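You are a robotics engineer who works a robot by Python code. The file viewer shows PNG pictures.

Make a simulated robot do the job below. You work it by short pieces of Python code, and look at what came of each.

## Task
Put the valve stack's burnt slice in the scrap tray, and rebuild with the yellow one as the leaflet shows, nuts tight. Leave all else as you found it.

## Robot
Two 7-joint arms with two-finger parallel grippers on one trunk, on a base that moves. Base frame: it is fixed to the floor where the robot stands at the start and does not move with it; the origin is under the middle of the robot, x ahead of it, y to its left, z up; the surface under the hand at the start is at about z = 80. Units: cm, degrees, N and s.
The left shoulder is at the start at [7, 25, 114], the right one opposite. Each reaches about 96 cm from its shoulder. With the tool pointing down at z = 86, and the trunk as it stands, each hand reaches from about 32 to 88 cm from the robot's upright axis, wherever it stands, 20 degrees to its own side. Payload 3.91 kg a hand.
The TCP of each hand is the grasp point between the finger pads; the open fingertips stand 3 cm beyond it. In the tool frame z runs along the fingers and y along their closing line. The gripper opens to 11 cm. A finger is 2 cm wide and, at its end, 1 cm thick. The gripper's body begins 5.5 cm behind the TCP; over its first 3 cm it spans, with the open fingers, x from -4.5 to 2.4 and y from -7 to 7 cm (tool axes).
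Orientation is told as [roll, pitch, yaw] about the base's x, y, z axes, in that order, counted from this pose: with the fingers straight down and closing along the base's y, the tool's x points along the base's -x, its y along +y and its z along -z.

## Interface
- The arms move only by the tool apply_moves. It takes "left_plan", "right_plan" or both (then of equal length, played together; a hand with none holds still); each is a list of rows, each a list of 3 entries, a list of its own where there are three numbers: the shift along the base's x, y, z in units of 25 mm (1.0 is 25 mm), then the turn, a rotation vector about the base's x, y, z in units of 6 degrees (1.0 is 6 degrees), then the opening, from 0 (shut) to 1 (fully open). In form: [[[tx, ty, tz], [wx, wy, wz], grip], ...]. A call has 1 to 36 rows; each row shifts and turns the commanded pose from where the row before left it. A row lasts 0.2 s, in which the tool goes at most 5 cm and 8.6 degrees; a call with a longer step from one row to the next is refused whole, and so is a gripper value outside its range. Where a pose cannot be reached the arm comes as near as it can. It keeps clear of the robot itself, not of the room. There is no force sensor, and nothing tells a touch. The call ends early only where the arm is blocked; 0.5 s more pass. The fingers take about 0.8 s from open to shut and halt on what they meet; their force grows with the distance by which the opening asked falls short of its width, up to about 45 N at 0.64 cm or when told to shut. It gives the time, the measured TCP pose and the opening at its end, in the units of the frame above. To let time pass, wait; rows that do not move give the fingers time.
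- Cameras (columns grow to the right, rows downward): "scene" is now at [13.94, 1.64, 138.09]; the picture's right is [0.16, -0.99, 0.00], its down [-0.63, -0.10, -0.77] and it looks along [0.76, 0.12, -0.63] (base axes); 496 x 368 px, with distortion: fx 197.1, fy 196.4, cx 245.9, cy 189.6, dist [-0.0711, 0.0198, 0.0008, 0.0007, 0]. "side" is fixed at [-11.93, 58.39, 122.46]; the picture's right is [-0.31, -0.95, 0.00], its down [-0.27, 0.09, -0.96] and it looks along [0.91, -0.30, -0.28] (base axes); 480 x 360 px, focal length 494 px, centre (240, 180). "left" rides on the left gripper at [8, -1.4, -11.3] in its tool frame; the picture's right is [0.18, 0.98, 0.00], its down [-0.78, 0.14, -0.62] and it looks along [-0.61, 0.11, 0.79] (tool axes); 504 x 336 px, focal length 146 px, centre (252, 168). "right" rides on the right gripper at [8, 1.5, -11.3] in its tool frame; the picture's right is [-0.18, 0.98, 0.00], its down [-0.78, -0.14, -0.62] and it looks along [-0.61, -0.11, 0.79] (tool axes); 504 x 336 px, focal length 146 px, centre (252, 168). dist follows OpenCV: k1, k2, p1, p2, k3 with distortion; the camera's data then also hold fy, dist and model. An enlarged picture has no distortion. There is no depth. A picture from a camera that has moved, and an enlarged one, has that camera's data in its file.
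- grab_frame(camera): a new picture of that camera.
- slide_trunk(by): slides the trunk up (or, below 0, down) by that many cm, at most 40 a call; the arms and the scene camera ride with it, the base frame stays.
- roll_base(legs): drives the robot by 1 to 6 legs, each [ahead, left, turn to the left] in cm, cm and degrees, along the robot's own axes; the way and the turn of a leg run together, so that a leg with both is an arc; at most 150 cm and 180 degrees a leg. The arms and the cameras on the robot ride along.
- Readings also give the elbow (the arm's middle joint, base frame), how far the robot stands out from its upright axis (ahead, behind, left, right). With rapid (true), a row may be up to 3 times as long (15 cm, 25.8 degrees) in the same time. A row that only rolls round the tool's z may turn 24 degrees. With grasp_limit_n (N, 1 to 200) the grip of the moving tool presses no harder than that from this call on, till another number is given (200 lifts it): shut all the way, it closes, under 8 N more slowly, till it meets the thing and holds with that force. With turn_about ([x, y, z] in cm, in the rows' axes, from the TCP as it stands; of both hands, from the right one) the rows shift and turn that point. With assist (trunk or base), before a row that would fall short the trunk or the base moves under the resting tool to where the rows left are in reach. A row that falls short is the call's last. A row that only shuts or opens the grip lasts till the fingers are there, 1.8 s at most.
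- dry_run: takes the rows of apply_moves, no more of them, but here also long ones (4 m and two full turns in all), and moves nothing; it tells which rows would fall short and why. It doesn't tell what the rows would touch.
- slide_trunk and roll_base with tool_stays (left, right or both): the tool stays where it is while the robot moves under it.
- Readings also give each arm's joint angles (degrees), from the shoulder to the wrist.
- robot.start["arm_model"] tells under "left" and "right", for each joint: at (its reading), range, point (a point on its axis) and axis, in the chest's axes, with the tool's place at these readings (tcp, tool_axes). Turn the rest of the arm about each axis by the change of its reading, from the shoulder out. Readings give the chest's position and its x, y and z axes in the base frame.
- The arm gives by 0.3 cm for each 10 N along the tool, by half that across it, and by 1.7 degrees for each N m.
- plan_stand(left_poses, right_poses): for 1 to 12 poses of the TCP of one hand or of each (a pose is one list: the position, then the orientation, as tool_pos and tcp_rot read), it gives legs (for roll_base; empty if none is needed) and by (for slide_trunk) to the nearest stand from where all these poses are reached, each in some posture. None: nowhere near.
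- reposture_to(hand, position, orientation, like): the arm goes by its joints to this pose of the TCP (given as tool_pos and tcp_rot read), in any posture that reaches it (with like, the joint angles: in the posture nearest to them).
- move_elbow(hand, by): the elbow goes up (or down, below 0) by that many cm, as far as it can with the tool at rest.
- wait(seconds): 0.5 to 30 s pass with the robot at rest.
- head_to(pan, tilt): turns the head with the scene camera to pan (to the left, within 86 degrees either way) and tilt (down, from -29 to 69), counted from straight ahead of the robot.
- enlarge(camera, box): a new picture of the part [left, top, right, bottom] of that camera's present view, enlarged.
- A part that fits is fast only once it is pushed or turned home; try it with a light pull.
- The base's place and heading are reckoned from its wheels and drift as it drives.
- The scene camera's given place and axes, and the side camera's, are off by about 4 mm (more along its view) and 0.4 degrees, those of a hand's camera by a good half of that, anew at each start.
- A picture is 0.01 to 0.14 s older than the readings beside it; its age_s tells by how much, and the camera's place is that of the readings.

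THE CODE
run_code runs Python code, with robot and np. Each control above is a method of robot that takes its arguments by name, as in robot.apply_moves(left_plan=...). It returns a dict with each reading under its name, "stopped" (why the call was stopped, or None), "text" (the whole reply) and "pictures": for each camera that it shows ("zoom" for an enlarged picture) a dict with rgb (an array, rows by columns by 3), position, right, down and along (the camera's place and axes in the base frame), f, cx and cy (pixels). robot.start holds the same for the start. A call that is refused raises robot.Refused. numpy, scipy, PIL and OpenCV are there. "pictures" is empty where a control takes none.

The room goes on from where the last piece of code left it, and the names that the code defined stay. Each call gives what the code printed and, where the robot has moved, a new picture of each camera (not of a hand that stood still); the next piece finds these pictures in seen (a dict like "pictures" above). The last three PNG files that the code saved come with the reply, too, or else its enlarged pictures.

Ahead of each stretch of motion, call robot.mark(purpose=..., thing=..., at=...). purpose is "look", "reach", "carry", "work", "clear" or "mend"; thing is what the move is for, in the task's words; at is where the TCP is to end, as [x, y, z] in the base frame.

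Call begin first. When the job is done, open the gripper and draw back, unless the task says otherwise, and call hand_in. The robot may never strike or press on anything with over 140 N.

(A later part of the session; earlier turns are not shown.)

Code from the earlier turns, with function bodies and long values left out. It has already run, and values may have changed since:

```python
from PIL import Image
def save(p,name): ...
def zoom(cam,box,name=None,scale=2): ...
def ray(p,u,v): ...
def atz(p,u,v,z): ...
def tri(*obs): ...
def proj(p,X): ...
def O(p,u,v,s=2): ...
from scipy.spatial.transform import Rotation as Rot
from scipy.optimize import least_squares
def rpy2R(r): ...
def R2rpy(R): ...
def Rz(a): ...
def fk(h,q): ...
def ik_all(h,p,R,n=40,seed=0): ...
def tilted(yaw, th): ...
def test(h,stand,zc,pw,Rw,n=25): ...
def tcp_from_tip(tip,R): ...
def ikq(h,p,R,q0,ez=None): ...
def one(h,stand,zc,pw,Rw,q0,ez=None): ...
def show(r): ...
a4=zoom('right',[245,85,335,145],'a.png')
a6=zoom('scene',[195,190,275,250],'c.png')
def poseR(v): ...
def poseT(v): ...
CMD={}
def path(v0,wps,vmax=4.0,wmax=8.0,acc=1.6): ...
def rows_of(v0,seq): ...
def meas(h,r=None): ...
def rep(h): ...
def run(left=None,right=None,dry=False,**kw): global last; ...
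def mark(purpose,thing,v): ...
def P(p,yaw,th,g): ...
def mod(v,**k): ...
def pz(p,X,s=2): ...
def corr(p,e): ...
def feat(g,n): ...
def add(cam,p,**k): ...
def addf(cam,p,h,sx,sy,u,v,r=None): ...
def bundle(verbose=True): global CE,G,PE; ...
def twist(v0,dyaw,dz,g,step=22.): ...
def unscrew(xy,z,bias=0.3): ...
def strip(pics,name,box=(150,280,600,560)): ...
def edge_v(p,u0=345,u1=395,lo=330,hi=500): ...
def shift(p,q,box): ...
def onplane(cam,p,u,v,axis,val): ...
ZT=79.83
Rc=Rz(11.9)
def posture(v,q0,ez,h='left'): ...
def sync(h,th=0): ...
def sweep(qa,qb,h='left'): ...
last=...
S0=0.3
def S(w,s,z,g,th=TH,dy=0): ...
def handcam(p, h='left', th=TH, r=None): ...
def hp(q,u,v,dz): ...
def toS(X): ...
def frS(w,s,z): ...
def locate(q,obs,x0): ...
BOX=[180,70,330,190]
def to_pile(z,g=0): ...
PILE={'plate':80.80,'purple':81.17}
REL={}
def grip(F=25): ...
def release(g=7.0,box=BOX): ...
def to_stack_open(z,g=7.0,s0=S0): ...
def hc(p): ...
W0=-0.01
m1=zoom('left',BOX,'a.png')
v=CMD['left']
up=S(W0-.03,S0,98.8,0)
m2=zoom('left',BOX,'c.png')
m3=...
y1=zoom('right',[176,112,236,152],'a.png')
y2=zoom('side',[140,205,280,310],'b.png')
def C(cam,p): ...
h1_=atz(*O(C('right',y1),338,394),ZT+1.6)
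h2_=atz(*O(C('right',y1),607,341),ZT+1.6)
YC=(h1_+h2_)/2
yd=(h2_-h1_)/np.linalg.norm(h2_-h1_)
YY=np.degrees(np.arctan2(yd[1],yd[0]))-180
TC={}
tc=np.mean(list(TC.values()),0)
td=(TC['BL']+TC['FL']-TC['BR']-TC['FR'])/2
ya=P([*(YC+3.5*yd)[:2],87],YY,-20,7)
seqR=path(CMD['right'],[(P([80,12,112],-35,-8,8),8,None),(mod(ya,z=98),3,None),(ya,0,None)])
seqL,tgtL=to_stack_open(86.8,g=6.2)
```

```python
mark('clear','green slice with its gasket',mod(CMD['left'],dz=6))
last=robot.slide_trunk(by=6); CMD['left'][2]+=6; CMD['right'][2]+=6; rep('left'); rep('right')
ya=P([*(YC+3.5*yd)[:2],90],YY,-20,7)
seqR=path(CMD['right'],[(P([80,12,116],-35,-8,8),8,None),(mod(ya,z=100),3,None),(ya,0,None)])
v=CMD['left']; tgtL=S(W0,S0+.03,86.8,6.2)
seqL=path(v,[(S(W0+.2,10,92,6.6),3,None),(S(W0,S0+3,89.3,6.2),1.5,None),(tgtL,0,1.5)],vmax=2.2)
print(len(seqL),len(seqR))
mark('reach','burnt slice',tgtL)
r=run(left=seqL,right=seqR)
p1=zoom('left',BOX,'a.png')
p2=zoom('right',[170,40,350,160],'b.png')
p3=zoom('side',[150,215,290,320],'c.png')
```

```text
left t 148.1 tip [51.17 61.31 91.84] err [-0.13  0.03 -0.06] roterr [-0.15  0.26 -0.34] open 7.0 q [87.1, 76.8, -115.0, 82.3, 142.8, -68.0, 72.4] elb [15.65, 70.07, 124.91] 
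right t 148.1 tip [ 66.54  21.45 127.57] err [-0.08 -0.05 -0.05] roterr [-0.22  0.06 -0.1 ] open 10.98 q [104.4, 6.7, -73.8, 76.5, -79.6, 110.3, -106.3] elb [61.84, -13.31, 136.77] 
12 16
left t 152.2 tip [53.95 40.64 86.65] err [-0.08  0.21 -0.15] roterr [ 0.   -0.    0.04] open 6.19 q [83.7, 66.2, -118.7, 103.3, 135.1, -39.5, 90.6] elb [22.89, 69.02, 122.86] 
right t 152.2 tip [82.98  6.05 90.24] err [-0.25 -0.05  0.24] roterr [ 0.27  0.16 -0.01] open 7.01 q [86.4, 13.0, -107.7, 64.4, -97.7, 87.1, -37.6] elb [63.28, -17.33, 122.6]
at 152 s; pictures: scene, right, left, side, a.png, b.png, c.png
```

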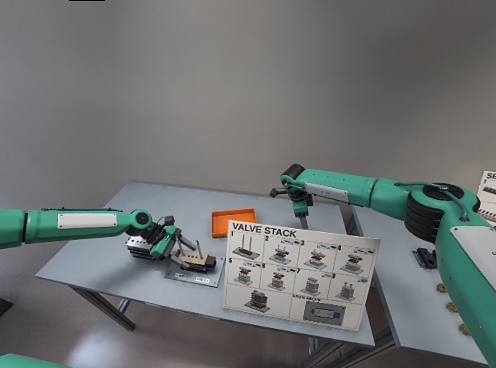

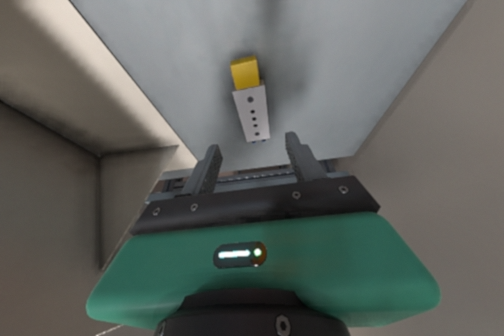

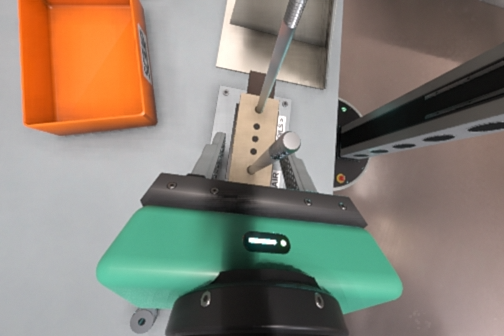

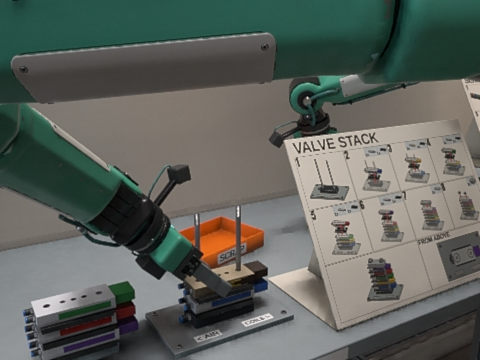

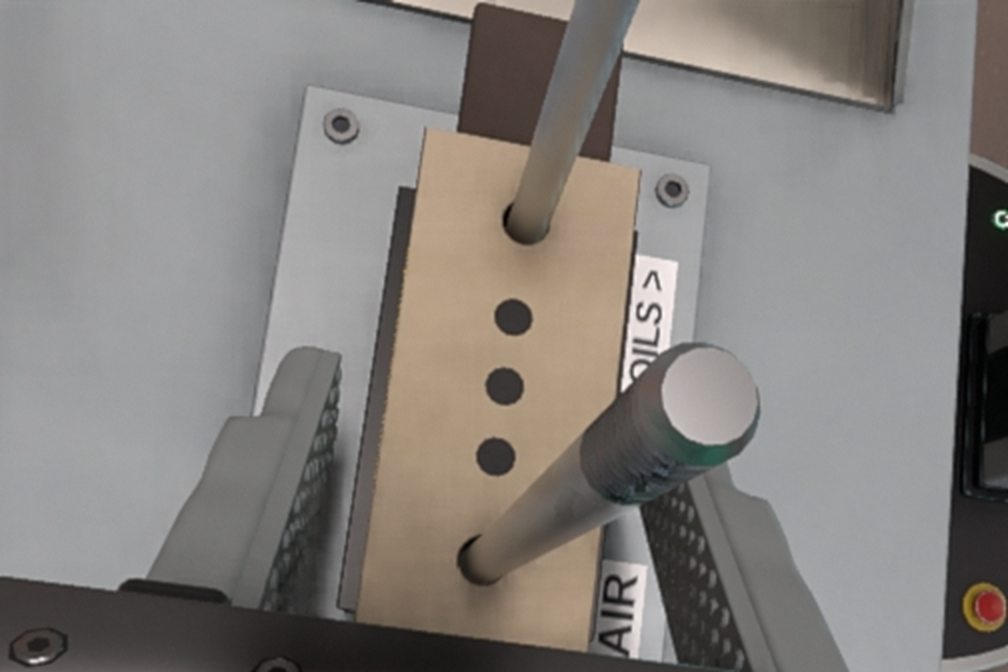

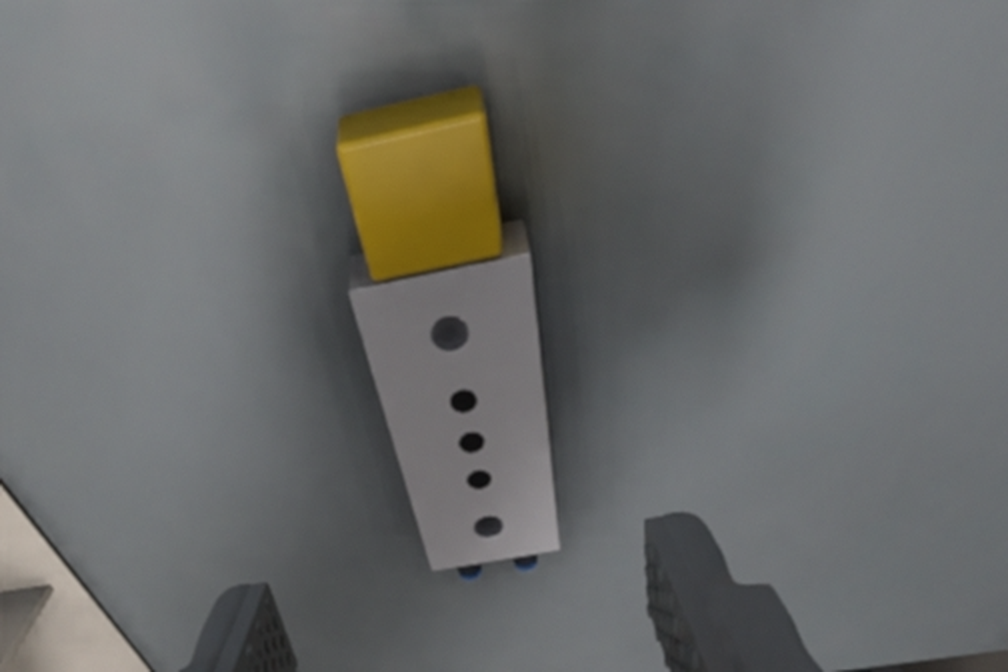

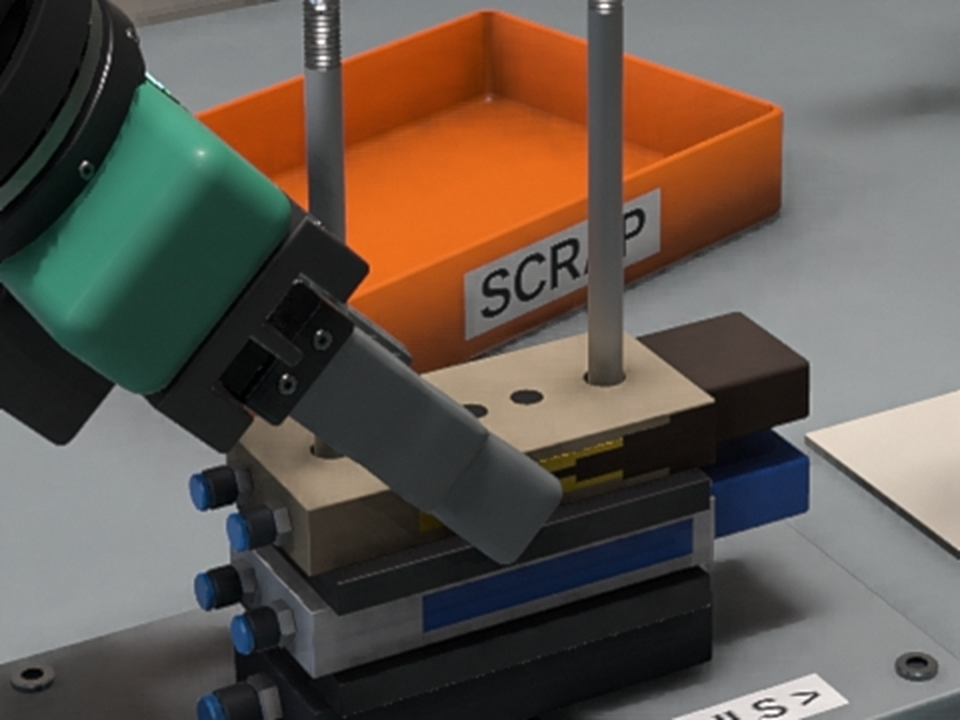

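```python
x=locate(hc(p1),[('rodL',(708,395)),('sBR',(341,125)),('sFR',(672,189))],toS(meas('left')[0]))
for u,v in [(526,222),(513,317),(505,386),(496,457),(483,560)]: print(hp(hc(p1),u,v,87.37-x[2]))
pc=C('right',p2)
h1_=atz(*O(pc,488,526),ZT+1.6); h2_=atz(*O(pc,449,333),ZT+1.6); print(h1_,h2_,np.linalg.norm(h1_-h2_))
cs=[atz(*O(pc,u,v),ZT+1.6) for u,v in [(349,290),(530,251),(560,549),(431,570)]]; print(cs,np.mean(cs,0)); print(tri(O(pc,449,333),O(C('right',y1),607,341)))
yd2=(h2_-h1_)/np.linalg.norm(h2_-h1_); print(np.degrees(np.arctan2(yd2[1],yd2[0]))-180)
t,R=meas('right'); print('pads',[pz(pc,t+R@np.array([.97,sy*3.6,0])) for sy in(-1,1)])
ch=np.array(last['chest position'])
LT=np.array([[59.2,27.5,106.8],[68.0,-14.5,106.8]])
def segd(a,b,c,d):
    A_=a+np.linspace(0,1,60)[:,None]*(b-a); B_=c+np.linspace(0,1,80)[:,None]*(d-c); return np.linalg.norm(A_[:,None]-B_[None],axis=2).min()
for z in (90,80.5):
  for ez in [128,125,122,119,116]:
    q_=posture(mod(ya,z=z),last['right_joint angles'],ez,'right'); PP=fk('right',q_[0])[2]@Rc.T+ch
    print(z,q_,round(segd(PP[3],PP[5],*LT),1))
```

```text
hand at [-0.04  0.63 86.66 -0.71] res [-0.3  0.1 -0.   0.3  1.6 -0.6]
[ 0.14 -4.04  0.71]
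[ 0.14 -2.05  0.71]
[ 0.12 -0.65  0.71]
[0.11 0.77 0.71]
[0.09 2.76 0.71]
[84.86 -0.74 81.43] [83.29  5.92 81.43] 6.846780611418088
[array([80.82,  6.98, 81.43]), array([85.09,  8.01, 81.43]), array([87.4 , -1.8 , 81.43]), array([83.07, -2.79, 81.43])] [84.1   2.6  81.43]
(array([83.26,  5.99, 81.49]), [0.03, 0.03])
-76.67207633118946
pads [array([264.71, 578.54]), array([642.19, 514.87])]
90 (array([  95.,    7., -127.,   62.,  -81.,   76.,  -39.]), np.float64(0.0), array([ 63., -14., 128.])) 14.7
90 (array([  90.,   10., -117.,   62.,  -90.,   82.,  -38.]), np.float64(0.0), array([ 63., -16., 125.])) 13.2
90 (array([  85.,   12., -107.,   62.,  -99.,   87.,  -39.]), np.float64(0.0), array([ 63., -17., 122.])) 11.5
90 (array([  80.,   13.,  -98.,   62., -107.,   92.,  -40.]), np.float64(0.0), array([ 63., -17., 119.])) 9.4
90 (array([  75.,   13.,  -88.,   62., -115.,   97.,  -42.]), np.float64(0.0), array([ 62., -18., 116.])) 7.4
80.5 (array([  90.,   -2., -147.,   53.,  -65.,   62.,  -43.]), np.float64(0.0), array([ 62.,  -8., 125.])) 9.0
80.5 (array([  90.,   -2., -147.,   53.,  -65.,   62.,  -43.]), np.float64(0.0), array([ 62.,  -8., 125.])) 9.0
80.5 (array([  86.,    3., -133.,   53.,  -80.,   69.,  -40.]), np.float64(0.0), array([ 62., -11., 122.])) 8.1
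80.5 (array([  81.,    6., -120.,   53.,  -92.,   75.,  -40.]), np.float64(0.0), array([ 62., -13., 119.])) 6.4
80.5 (array([  76.,    8., -108.,   53., -103.,   81.,  -41.]), np.float64(0.0), array([ 62., -14., 116.])) 4.5
at 152 s; pictures: none, as the robot has not moved
```

```python
v=mod(CMD['left'],dz=0.17)
mark('carry','burnt slice',P([78.7,35.2,81.2],118.6,45,0))
run(left=[v,mod(v,g=0)],grasp_limit_n=200)
p4=zoom('left',BOX,'c.png')
v=CMD['left']
r=run(left=path(v,[(mod(v,z=100),0,1.7)],acc=0.7))
p5=zoom('left',BOX,'a.png')
p6=zoom('side',[130,160,330,310],'b.png')
```

```text
left t 153.4 tip [54.   40.47 86.96] err [-0.02  0.03 -0.01] roterr [-0.14  0.19 -0.17] open 4.29 q [84.4, 66.1, -119.6, 103.3, 135.8, -39.4, 90.1] elb [22.82, 69.32, 123.56] 
left t 155.7 tip [ 54.01  40.54 100.18] err [-0.01  0.11  0.18] roterr [-0.15  0.26 -0.34] open 4.29 q [99.5, 72.8, -117.1, 112.2, 131.3, -50.4, 105.6] elb [18.49, 70.21, 127.26]
at 156 s; pictures: scene, left, side, c.png, a.png, b.png
```

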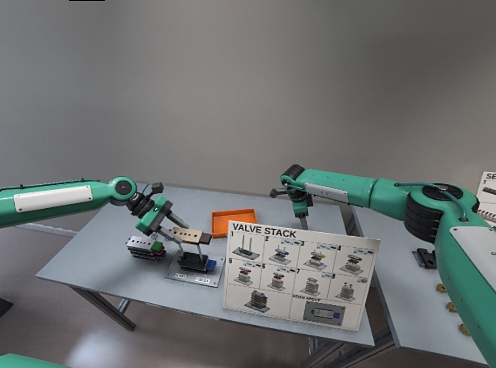

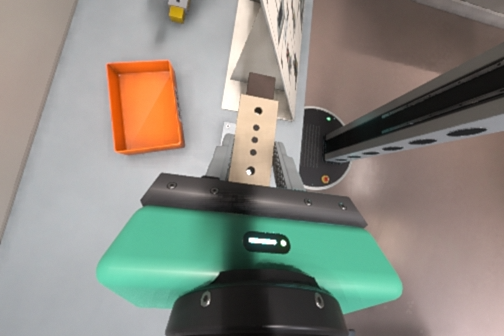

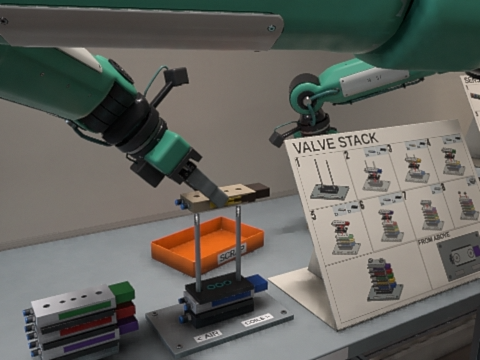

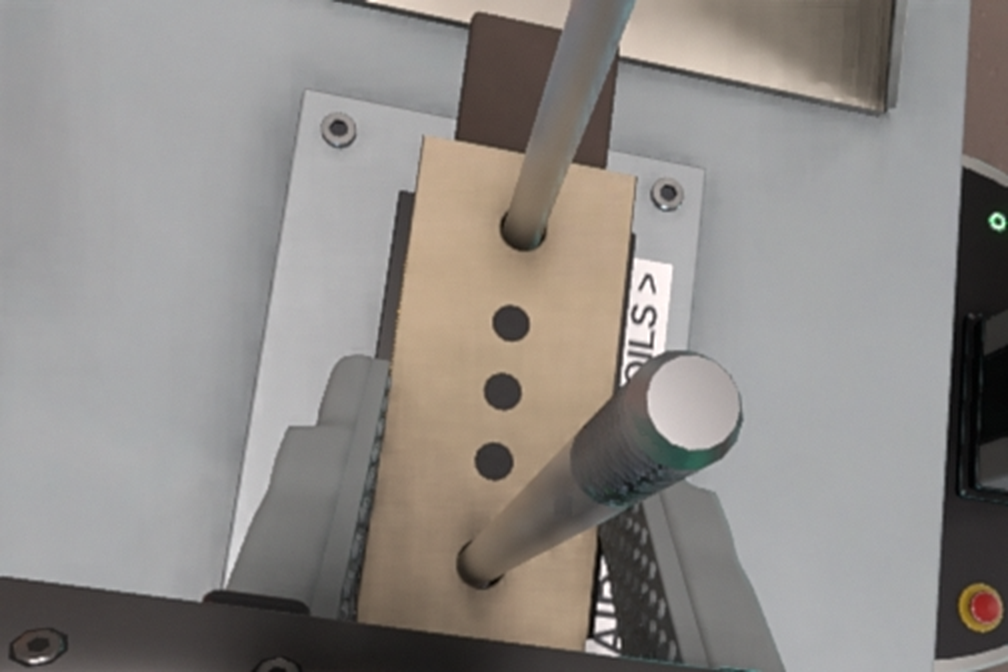

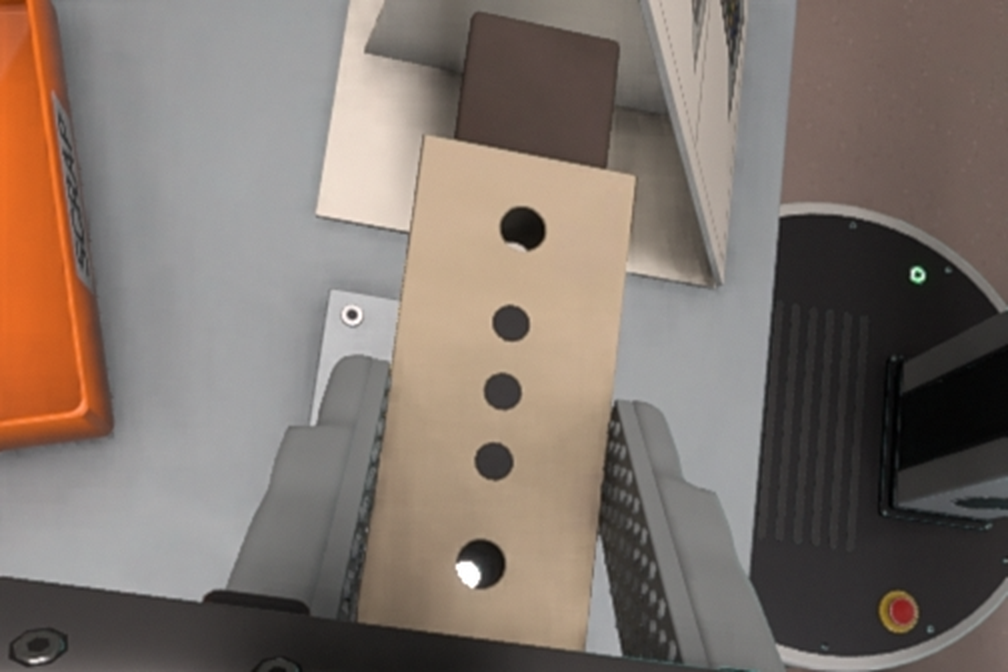

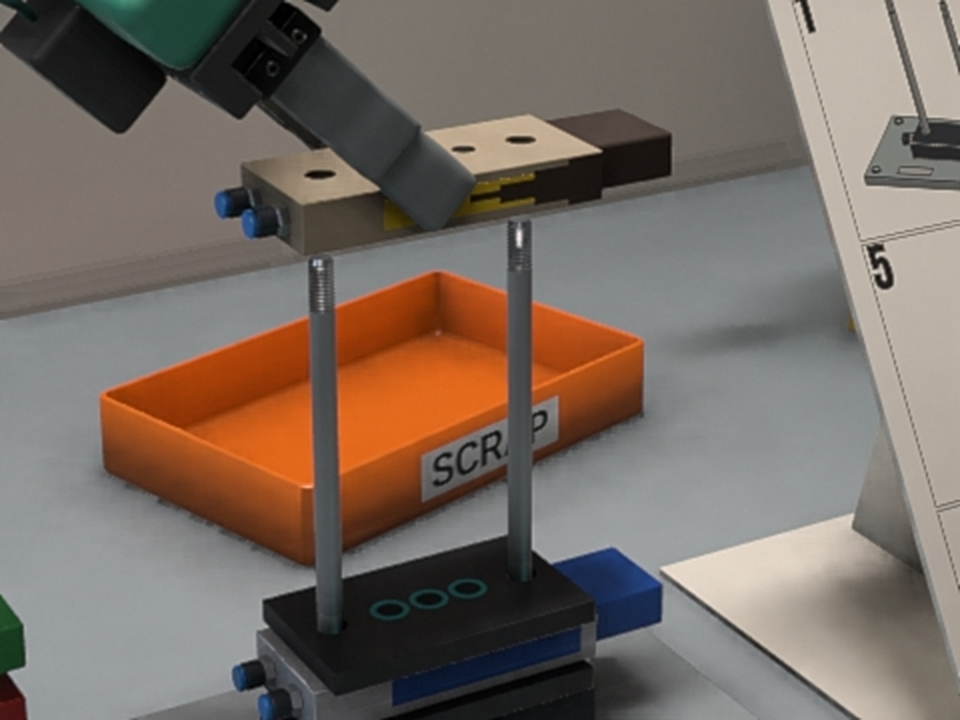

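```python
fl=tri(O(C('side',y2),557,166),O(C('right',a4),277,612),O(C('scene',a6),717,247)); print('tray floor',fl)
def clearance():
    PP=fk('right',np.array(last['right_joint angles']))[2]@Rc.T+np.array(last['chest position']); return round(segd(PP[3],PP[5],*LT),1)
YC=np.array([84.09,2.6]); YY=-76.7; ydv=np.array([np.cos(np.radians(YY+180)),np.sin(np.radians(YY+180))])
yg=P([*(YC+3.5*ydv+[.2,.03]),80.4],YY,-20,6.5)
mark('reach','yellow slice',yg)
last=robot.move_elbow(hand='right',by=9); rep('right'); print(clearance())
tdv=np.array([-.479,.878]); tt=P([*(np.array([78.67,35.17])+.6*tdv),82.2],118.65,45,0)
v=CMD['left']
seqL=path(v,[(P([64,40.5,101],107,45,0),4,None),(mod(tt,z=98),7,None),(tt,0,3)],vmax=3.8)
seqR=path(CMD['right'],[(mod(yg,z=84),0,None)],vmax=1.2)
run(left=seqL,right=seqR,dry=True)
mark('carry','burnt slice',mod(tt,z=81.3))
r=run(left=seqL,right=seqR); print(clearance())
q1=zoom('left',[140,20,380,180],'a.png')
q2=zoom('right',[170,70,350,190],'b.png')
q3=zoom('scene',[260,150,440,260],'c.png')
```

```text
tray floor (array([88.39, 29.7 , 80.43]), [0.07, 0.1, 0.14])
right t 157.0 tip [83.03  6.08 90.22] err [-0.2  -0.02  0.22] roterr [ 0.27  0.16 -0.01] open 7.01 q [101.4, 2.8, -140.6, 64.3, -67.2, 67.9, -40.3] elb [61.98, -10.87, 132.24] 
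15.9
13 rows; every row is in reach
left t 160.1 tip [78.28 35.64 82.25] err [-0.1  -0.06  0.05] roterr [-0.02 -0.17 -0.01] open 4.29 q [73.3, 36.5, -105.8, 66.7, 139.1, -35.4, 102.4] elb [39.46, 58.89, 115.89] 
right t 160.1 tip [83.28  5.91 84.33] err [-0.2  -0.13  0.33] roterr [-0.02  0.09 -0.03] open 6.53 q [90.7, 4.8, -132.2, 58.3, -79.2, 70.3, -39.2] elb [62.59, -12.09, 125.36] 
11.3
at 160 s; pictures: scene, right, left, side, a.png, b.png, c.png
```

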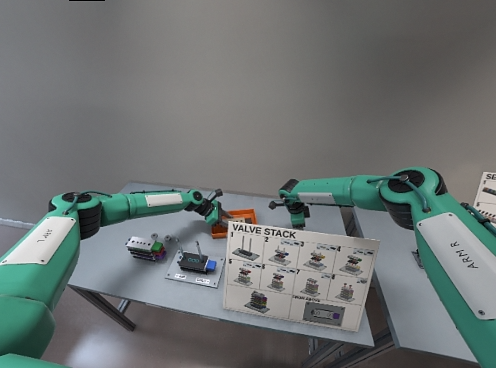

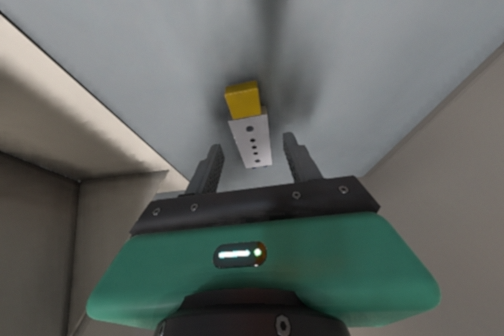

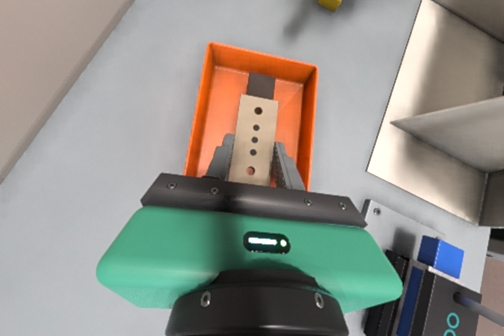

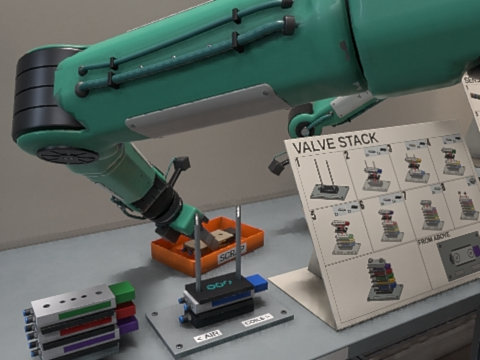

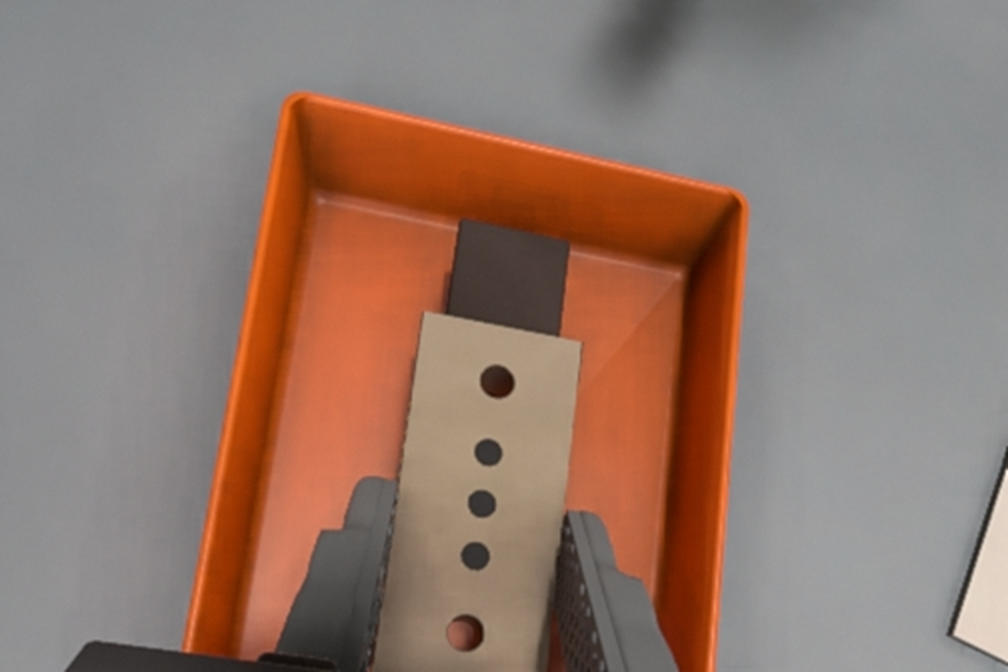

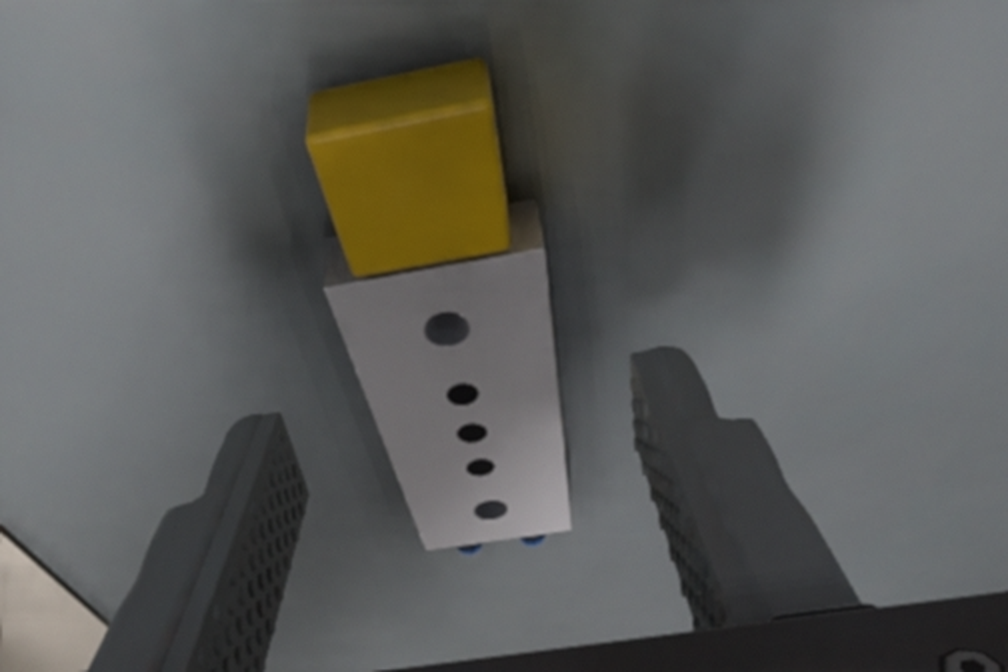

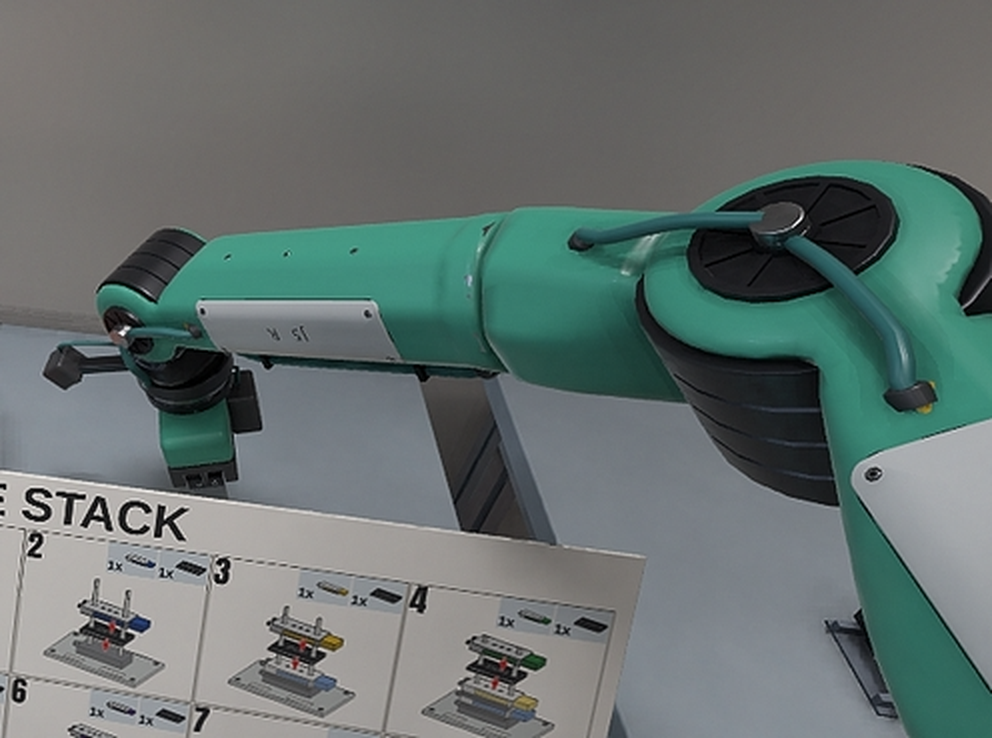

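```python
pc=C('right',q2)
h1_=atz(*O(pc,491,510),ZT+1.6); h2_=atz(*O(pc,447,328),ZT+1.6); print(h1_,h2_,np.linalg.norm(h1_-h2_))
cs=[atz(*O(pc,u,v),ZT+1.6) for u,v in [(324,288),(545,248),(571,529),(426,549)]]; print(np.mean(cs,0))
t,R=meas('right'); print('pads',[pz(pc,t+R@np.array([sx*.97,sy*3.36,0])) for sx,sy in[(1,-1),(1,1),(-1,-1)]],'seen (279,413),(631,354),(308,493)')
err=t-CMD['right'][:3]; want=np.mean(cs,0)[:2]+3.5*ydv; print(want,err)
last=robot.move_elbow(hand='right',by=3); rep('right'); print(clearance())
yg=P([*(want-err[:2]),80.3],YY,-20,6.2)
v=CMD['left']; tt=mod(v,z=81.3)
mark('carry','burnt slice',tt)
r=run(left=path(v,[(tt,0,.5)]),right=path(CMD['right'],[(yg,0,2)])); print(clearance())
q1=zoom('left',[140,20,380,180],'a.png')
q2=zoom('right',[170,70,350,190],'b.png')
```

```text
[84.74 -0.77 81.43] [83.18  5.91 81.43] 6.860778868851236
[83.96  2.58 81.43]
pads [array([276.42, 417.09]), array([632.84, 357.74]), array([306.4 , 500.16])] seen (279,413),(631,354),(308,493)
[83.15  5.99] [-0.2  -0.13  0.33]
right t 161.0 tip [83.28  5.96 84.35] err [-0.2  -0.08  0.35] roterr [-0.02  0.09 -0.03] open 6.53 q [95.3, 0.0, -144.4, 58.5, -66.4, 63.8, -41.4] elb [62.02, -8.94, 128.0] 
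12.3
left t 162.0 tip [78.21 35.76 81.37] err [-0.17  0.06  0.07] roterr [-0.09 -0.05  0.05] open 4.29 q [72.8, 36.1, -105.9, 65.7, 140.0, -35.5, 101.4] elb [39.67, 58.44, 115.68] 
right t 162.0 tip [83.19  6.1  80.44] err [-0.17 -0.02  0.14] roterr [-0.26  0.23 -0.1 ] open 6.21 q [88.9, 1.2, -138.8, 54.5, -73.9, 65.8, -40.5] elb [62.08, -9.87, 123.81] 
9.3
at 162 s; pictures: scene, right, left, side, a.png, b.png
```

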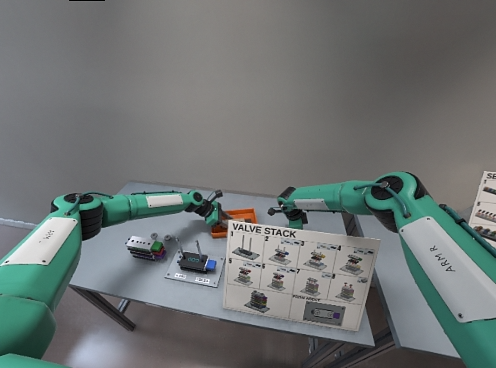

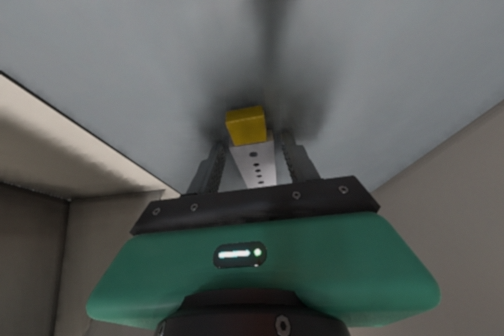

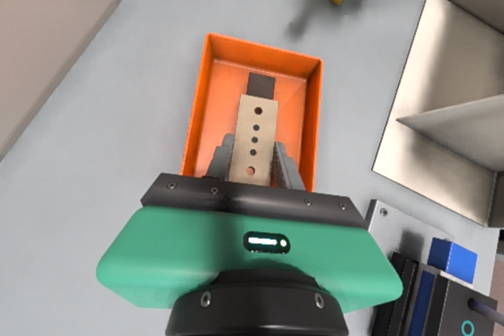

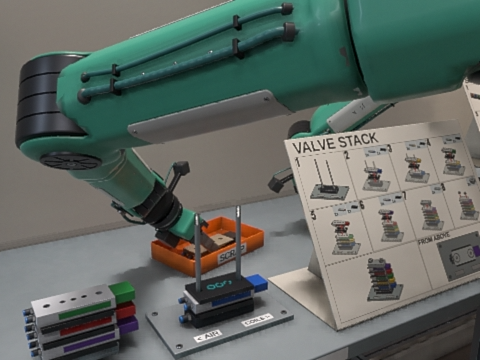

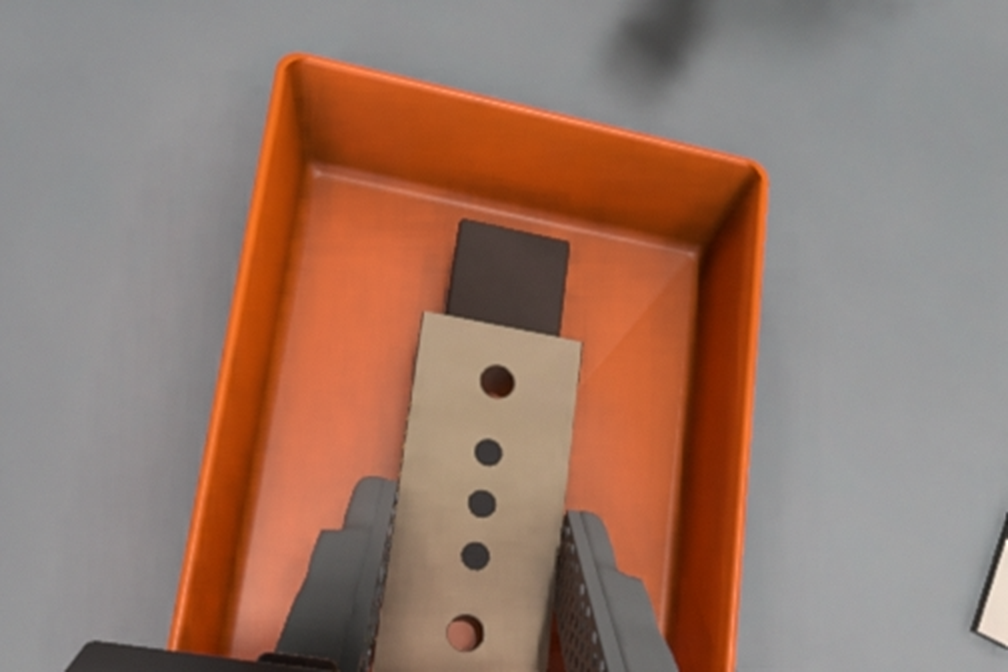

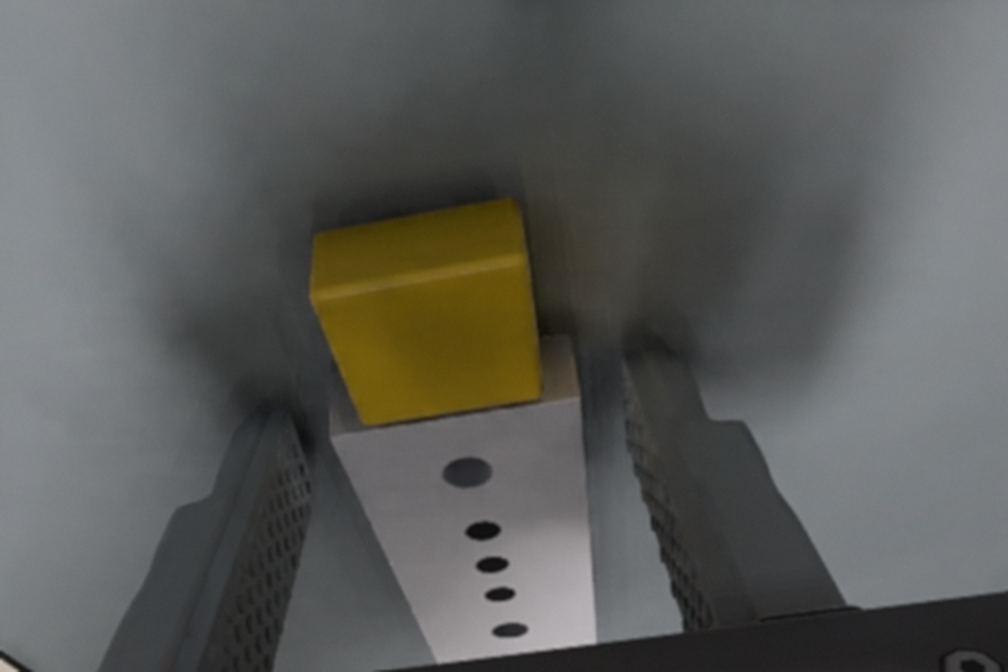

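```python
mark('reach','yellow slice',CMD['right'])
r=run(left=[mod(CMD['left'],g=6.2)],right=[mod(CMD['right'],g=0)],grasp_limit_n=200)
q1=zoom('left',[140,20,380,180],'a.png')
q2=zoom('right',[170,70,350,190],'b.png')
HO=np.array([70,37.2]); HY=118.65
hoR=P([*(HO-3.5*tdv),103.5],HY-360,-20,0)
waitL=P([*(HO+11.5*tdv),105],HY,45,6.4)
v=CMD['right']
seqR=path(v,[(mod(v,z=90),3,2.2),(P([79.5,14,102],-160,-20,0),5,None),(P([*(HO-10*tdv),103.5],HY-360+6,-20,0),3,None),(hoR,0,2.5)],vmax=3.8,wmax=7.5,acc=1.2)
v=CMD['left']
seqL=path(v,[(mod(v,dz=6),2,2),(waitL,0,None)],vmax=2.5)
def leafdist(X):
    # distance to the leaflet's board (rectangle)
    TLc=np.array([59.2,27.5,106.8]);TRc=np.array([68,-14.5,106.8]);BLc=np.array([44.7,24.5,79.9])
    a=TRc-TLc;b=BLc-TLc; d=X-TLc; u=np.clip(d@a/(a@a),0,1);w=np.clip(d@b/(b@b),0,1); return np.linalg.norm(d-u*a-w*b)
def gpts(v):
    R=poseR(v); pts=[[x,y,-z] for x in(-4.5,2.4) for y in(-7,7) for z in(8.5,15)]+[[11,0,-15],[0,3,0],[0,-3,0]]
    return [v[:3]+R@np.array(p) for p in pts]
dm=[]
for s in seqR:
    d_=Rz(s[3])@np.array([1,0,0.]); n_=Rz(s[3])@np.array([0,1,0.])
    pts=gpts(s)+[s[:3]+d_*10+n_*k+[0,0,1] for k in(-2.2,2.2)]+[s[:3]-d_*4.5]
    dm.append(round(min(leafdist(p) for p in pts),1))
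print(dm,len(seqL),len(seqR))
run(left=seqL,right=seqR,dry=True)
```

```text
left t 163.0 tip [78.24 35.73 81.37] err [-0.14  0.03  0.07] roterr [-0.12  0.01  0.08] open 6.2 q [72.6, 36.0, -105.8, 65.5, 140.1, -35.6, 101.3] elb [39.59, 58.52, 115.35] 
right t 163.0 tip [83.19  5.98 80.58] err [-0.17 -0.14  0.28] roterr [-0.06  0.27 -0.1 ] open 4.36 q [89.0, 1.3, -138.8, 54.5, -73.9, 65.7, -40.5] elb [62.08, -9.87, 123.81] 
[np.float64(15.4), np.float64(14.5), np.float64(13.4), np.float64(12.7), np.float64(12.2), np.float64(12.2), np.float64(12.4), np.float64(12.2), np.float64(12.0), np.float64(12.0), np.float64(12.2), np.float64(11.5), np.float64(10.4), np.float64(9.5), np.float64(8.7), np.float64(8.1), np.float64(7.8), np.float64(7.6), np.float64(7.3), np.float64(7.1), np.float64(7.1), np.float64(7.2), np.float64(7.5), np.float64(7.9), np.float64(8.6), np.float64(9.9), np.float64(10.3), np.float64(9.6), np.float64(9.5), np.float64(9.2)] 14 30
30 rows; every row is in reach
at 163 s; pictures: scene, right, left, side, a.png, b.png
```

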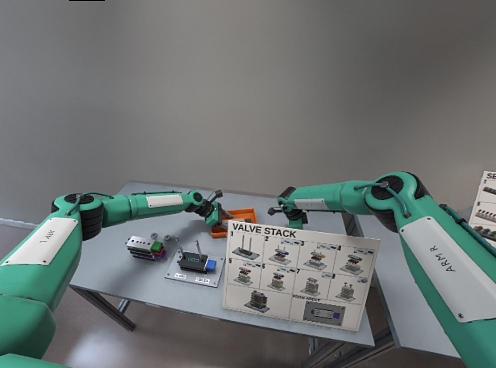

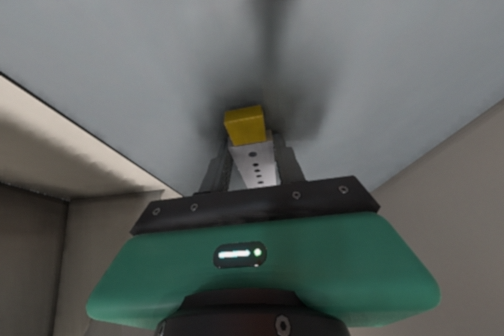

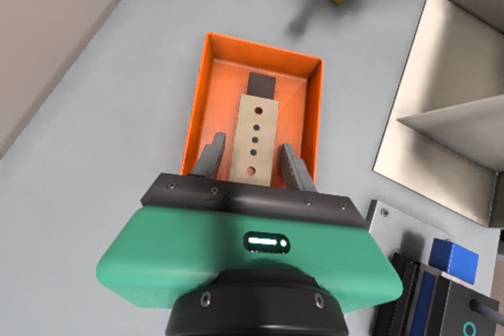

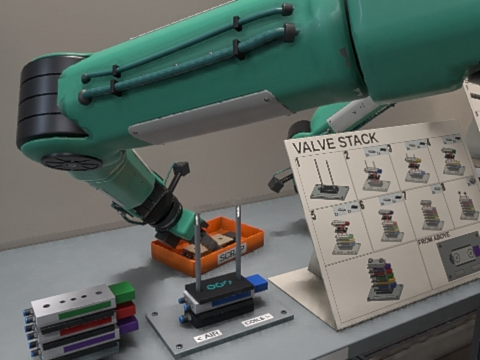

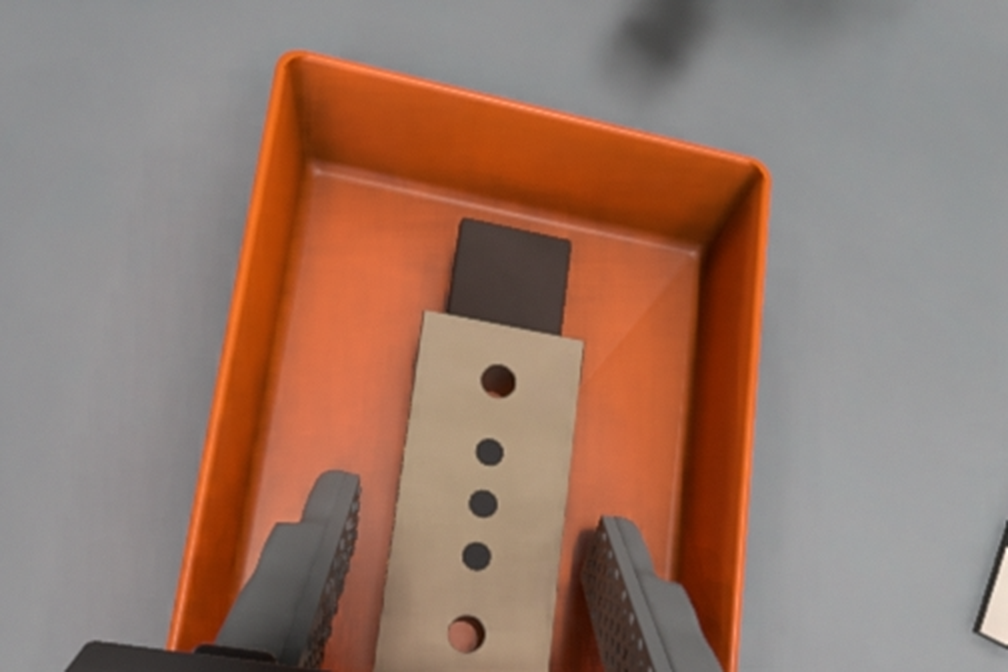

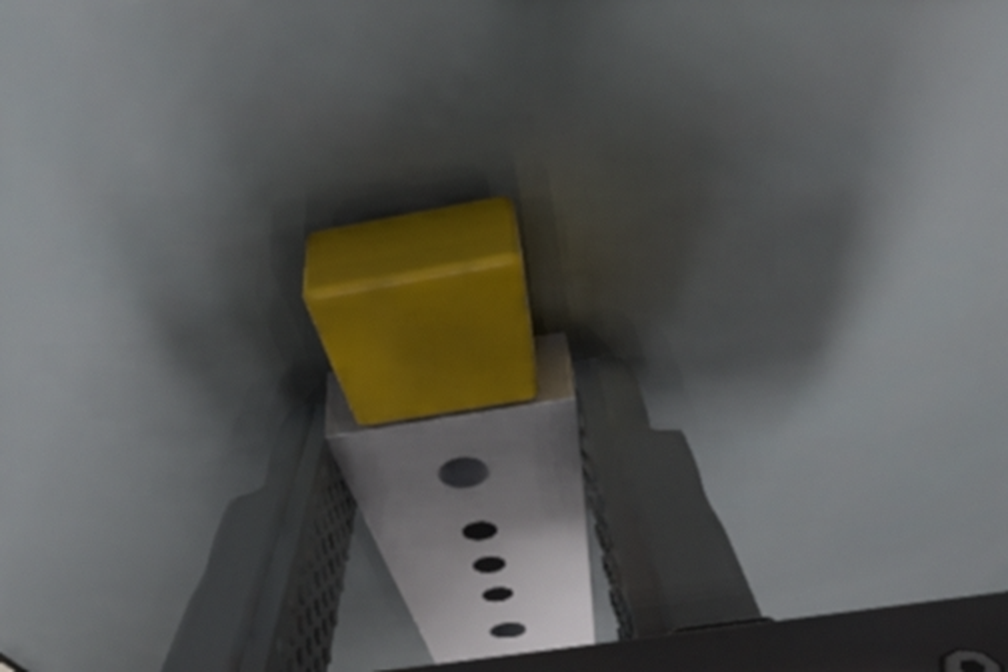

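```python
mark('carry','yellow slice',hoR)
r=run(left=seqL,right=seqR); print(clearance())
s1=zoom('left',[160,0,340,120],'a.png')
s2=zoom('right',[170,70,350,190],'b.png')
s3=zoom('side',[110,110,290,245],'c.png')
print(shift(q2,s2,(440,440,520,620)))
```

```text
left t 169.6 tip [ 64.38  47.42 105.11] err [-0.11  0.12  0.11] roterr [-0.18 -0.1  -0.25] open 6.3 q [99.8, 68.5, -110.2, 98.4, 131.9, -50.4, 117.0] elb [21.16, 69.32, 128.33] 
right t 169.6 tip [ 71.71  34.08 103.59] err [ 0.03 -0.04  0.09] roterr [-0.31 -0.06  0.08] open 4.36 q [104.6, -5.5, -120.0, 59.4, -42.9, 60.3, 122.3] elb [59.88, -5.3, 135.34] 
23.1
(0, 0, 0.83)
at 170 s; pictures: scene, right, left, side, a.png, b.png, c.png
```

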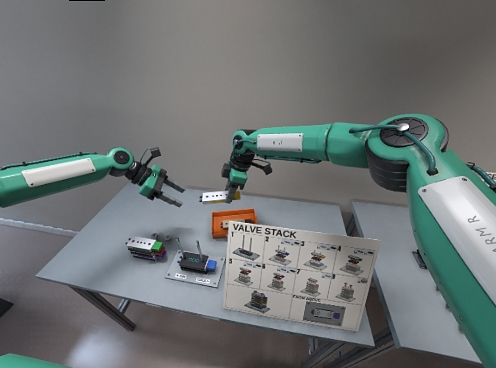

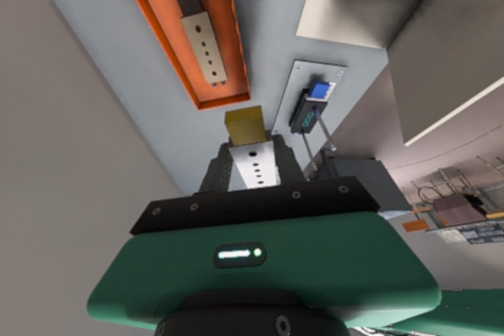

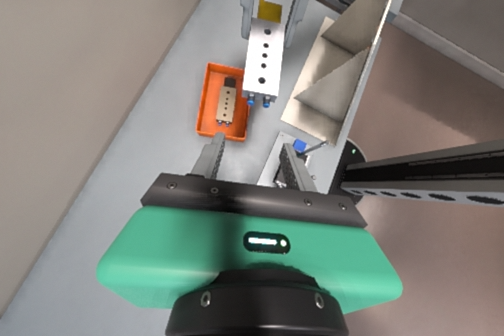

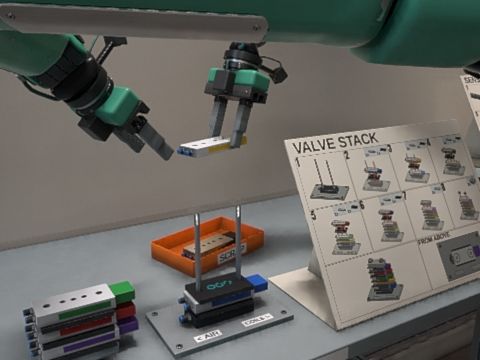

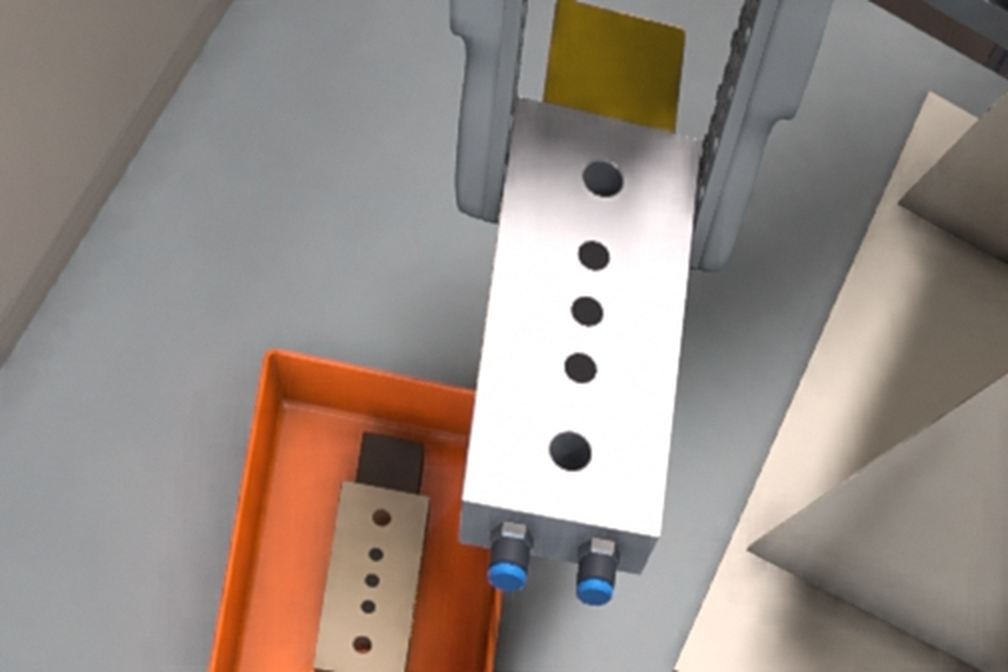

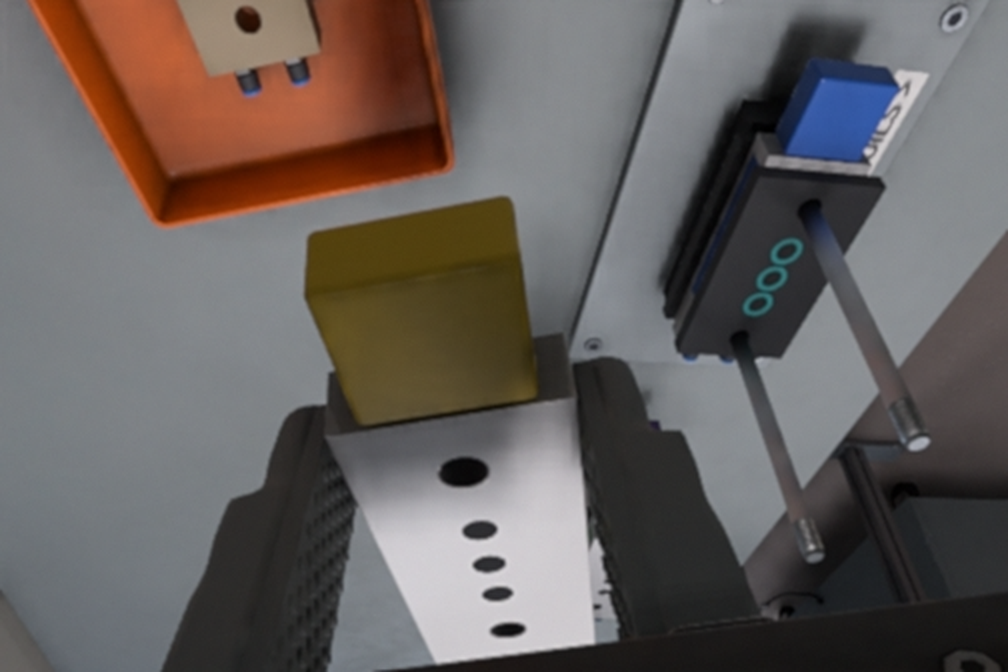

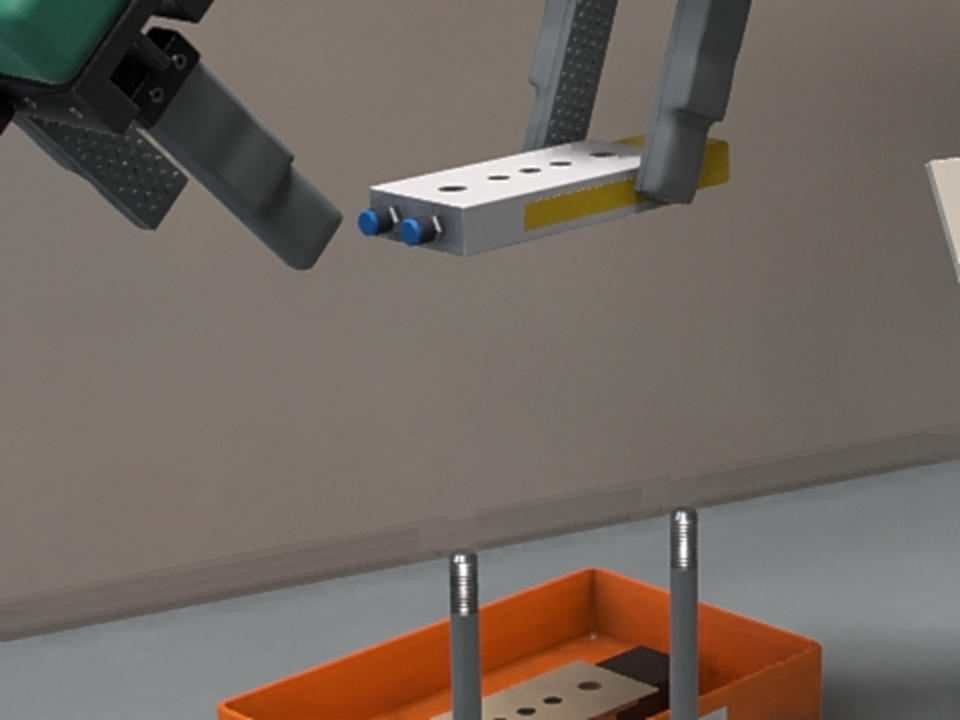

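```python
SM={'hC':[0,-3.41,0],'p1':[0,-1.41,0],'p0':[0,0,0],'p2':[0,1.41,0],'hA':[0,3.41,0],'CB':[2.2,-5.01,0],'CF':[-2.2,-5.01,0],'AB':[2.2,5.01,0],'AF':[-2.2,5.01,0]}
def slicepose(p,obs,x0,sig=1.0):
    q=hc(p)
    def f(x):
        Rm=Rot.from_rotvec(np.radians(x[3:])).as_matrix()
        return np.r_[np.concatenate([pz(q,x[:3]+Rm@np.array(SM[n]))-uv for n,uv in obs.items()]),x[3:5]/sig]
    s=least_squares(f,np.r_[x0,0,0,0]); print('part',s.x,'rms',np.round(s.fun[:-2].std(),2)); return s.x
xb=slicepose(p5,dict(hC=(523,229),p1=(511,323),p0=(503,391),p2=(494,461),hA=(481,564),CB=(424,135),CF=(636,176)),[0,-.5,.4])
xy_=slicepose(s1,dict(hC=(603,179),p1=(594,255),p0=(587,311),p2=(580,368),hA=(570,451),CB=(517,99),CF=(698,139),AB=(464,501),AF=(661,536)),[0,-11.5,-.5])
```

```text
part [ 0.14 -0.59  0.54  0.7  -0.05  0.57] rms 0.26
part [  0.19 -12.06  -0.6   -0.59   0.9    1.21] rms 0.95
at 170 s; pictures: none, as the robot has not moved
```

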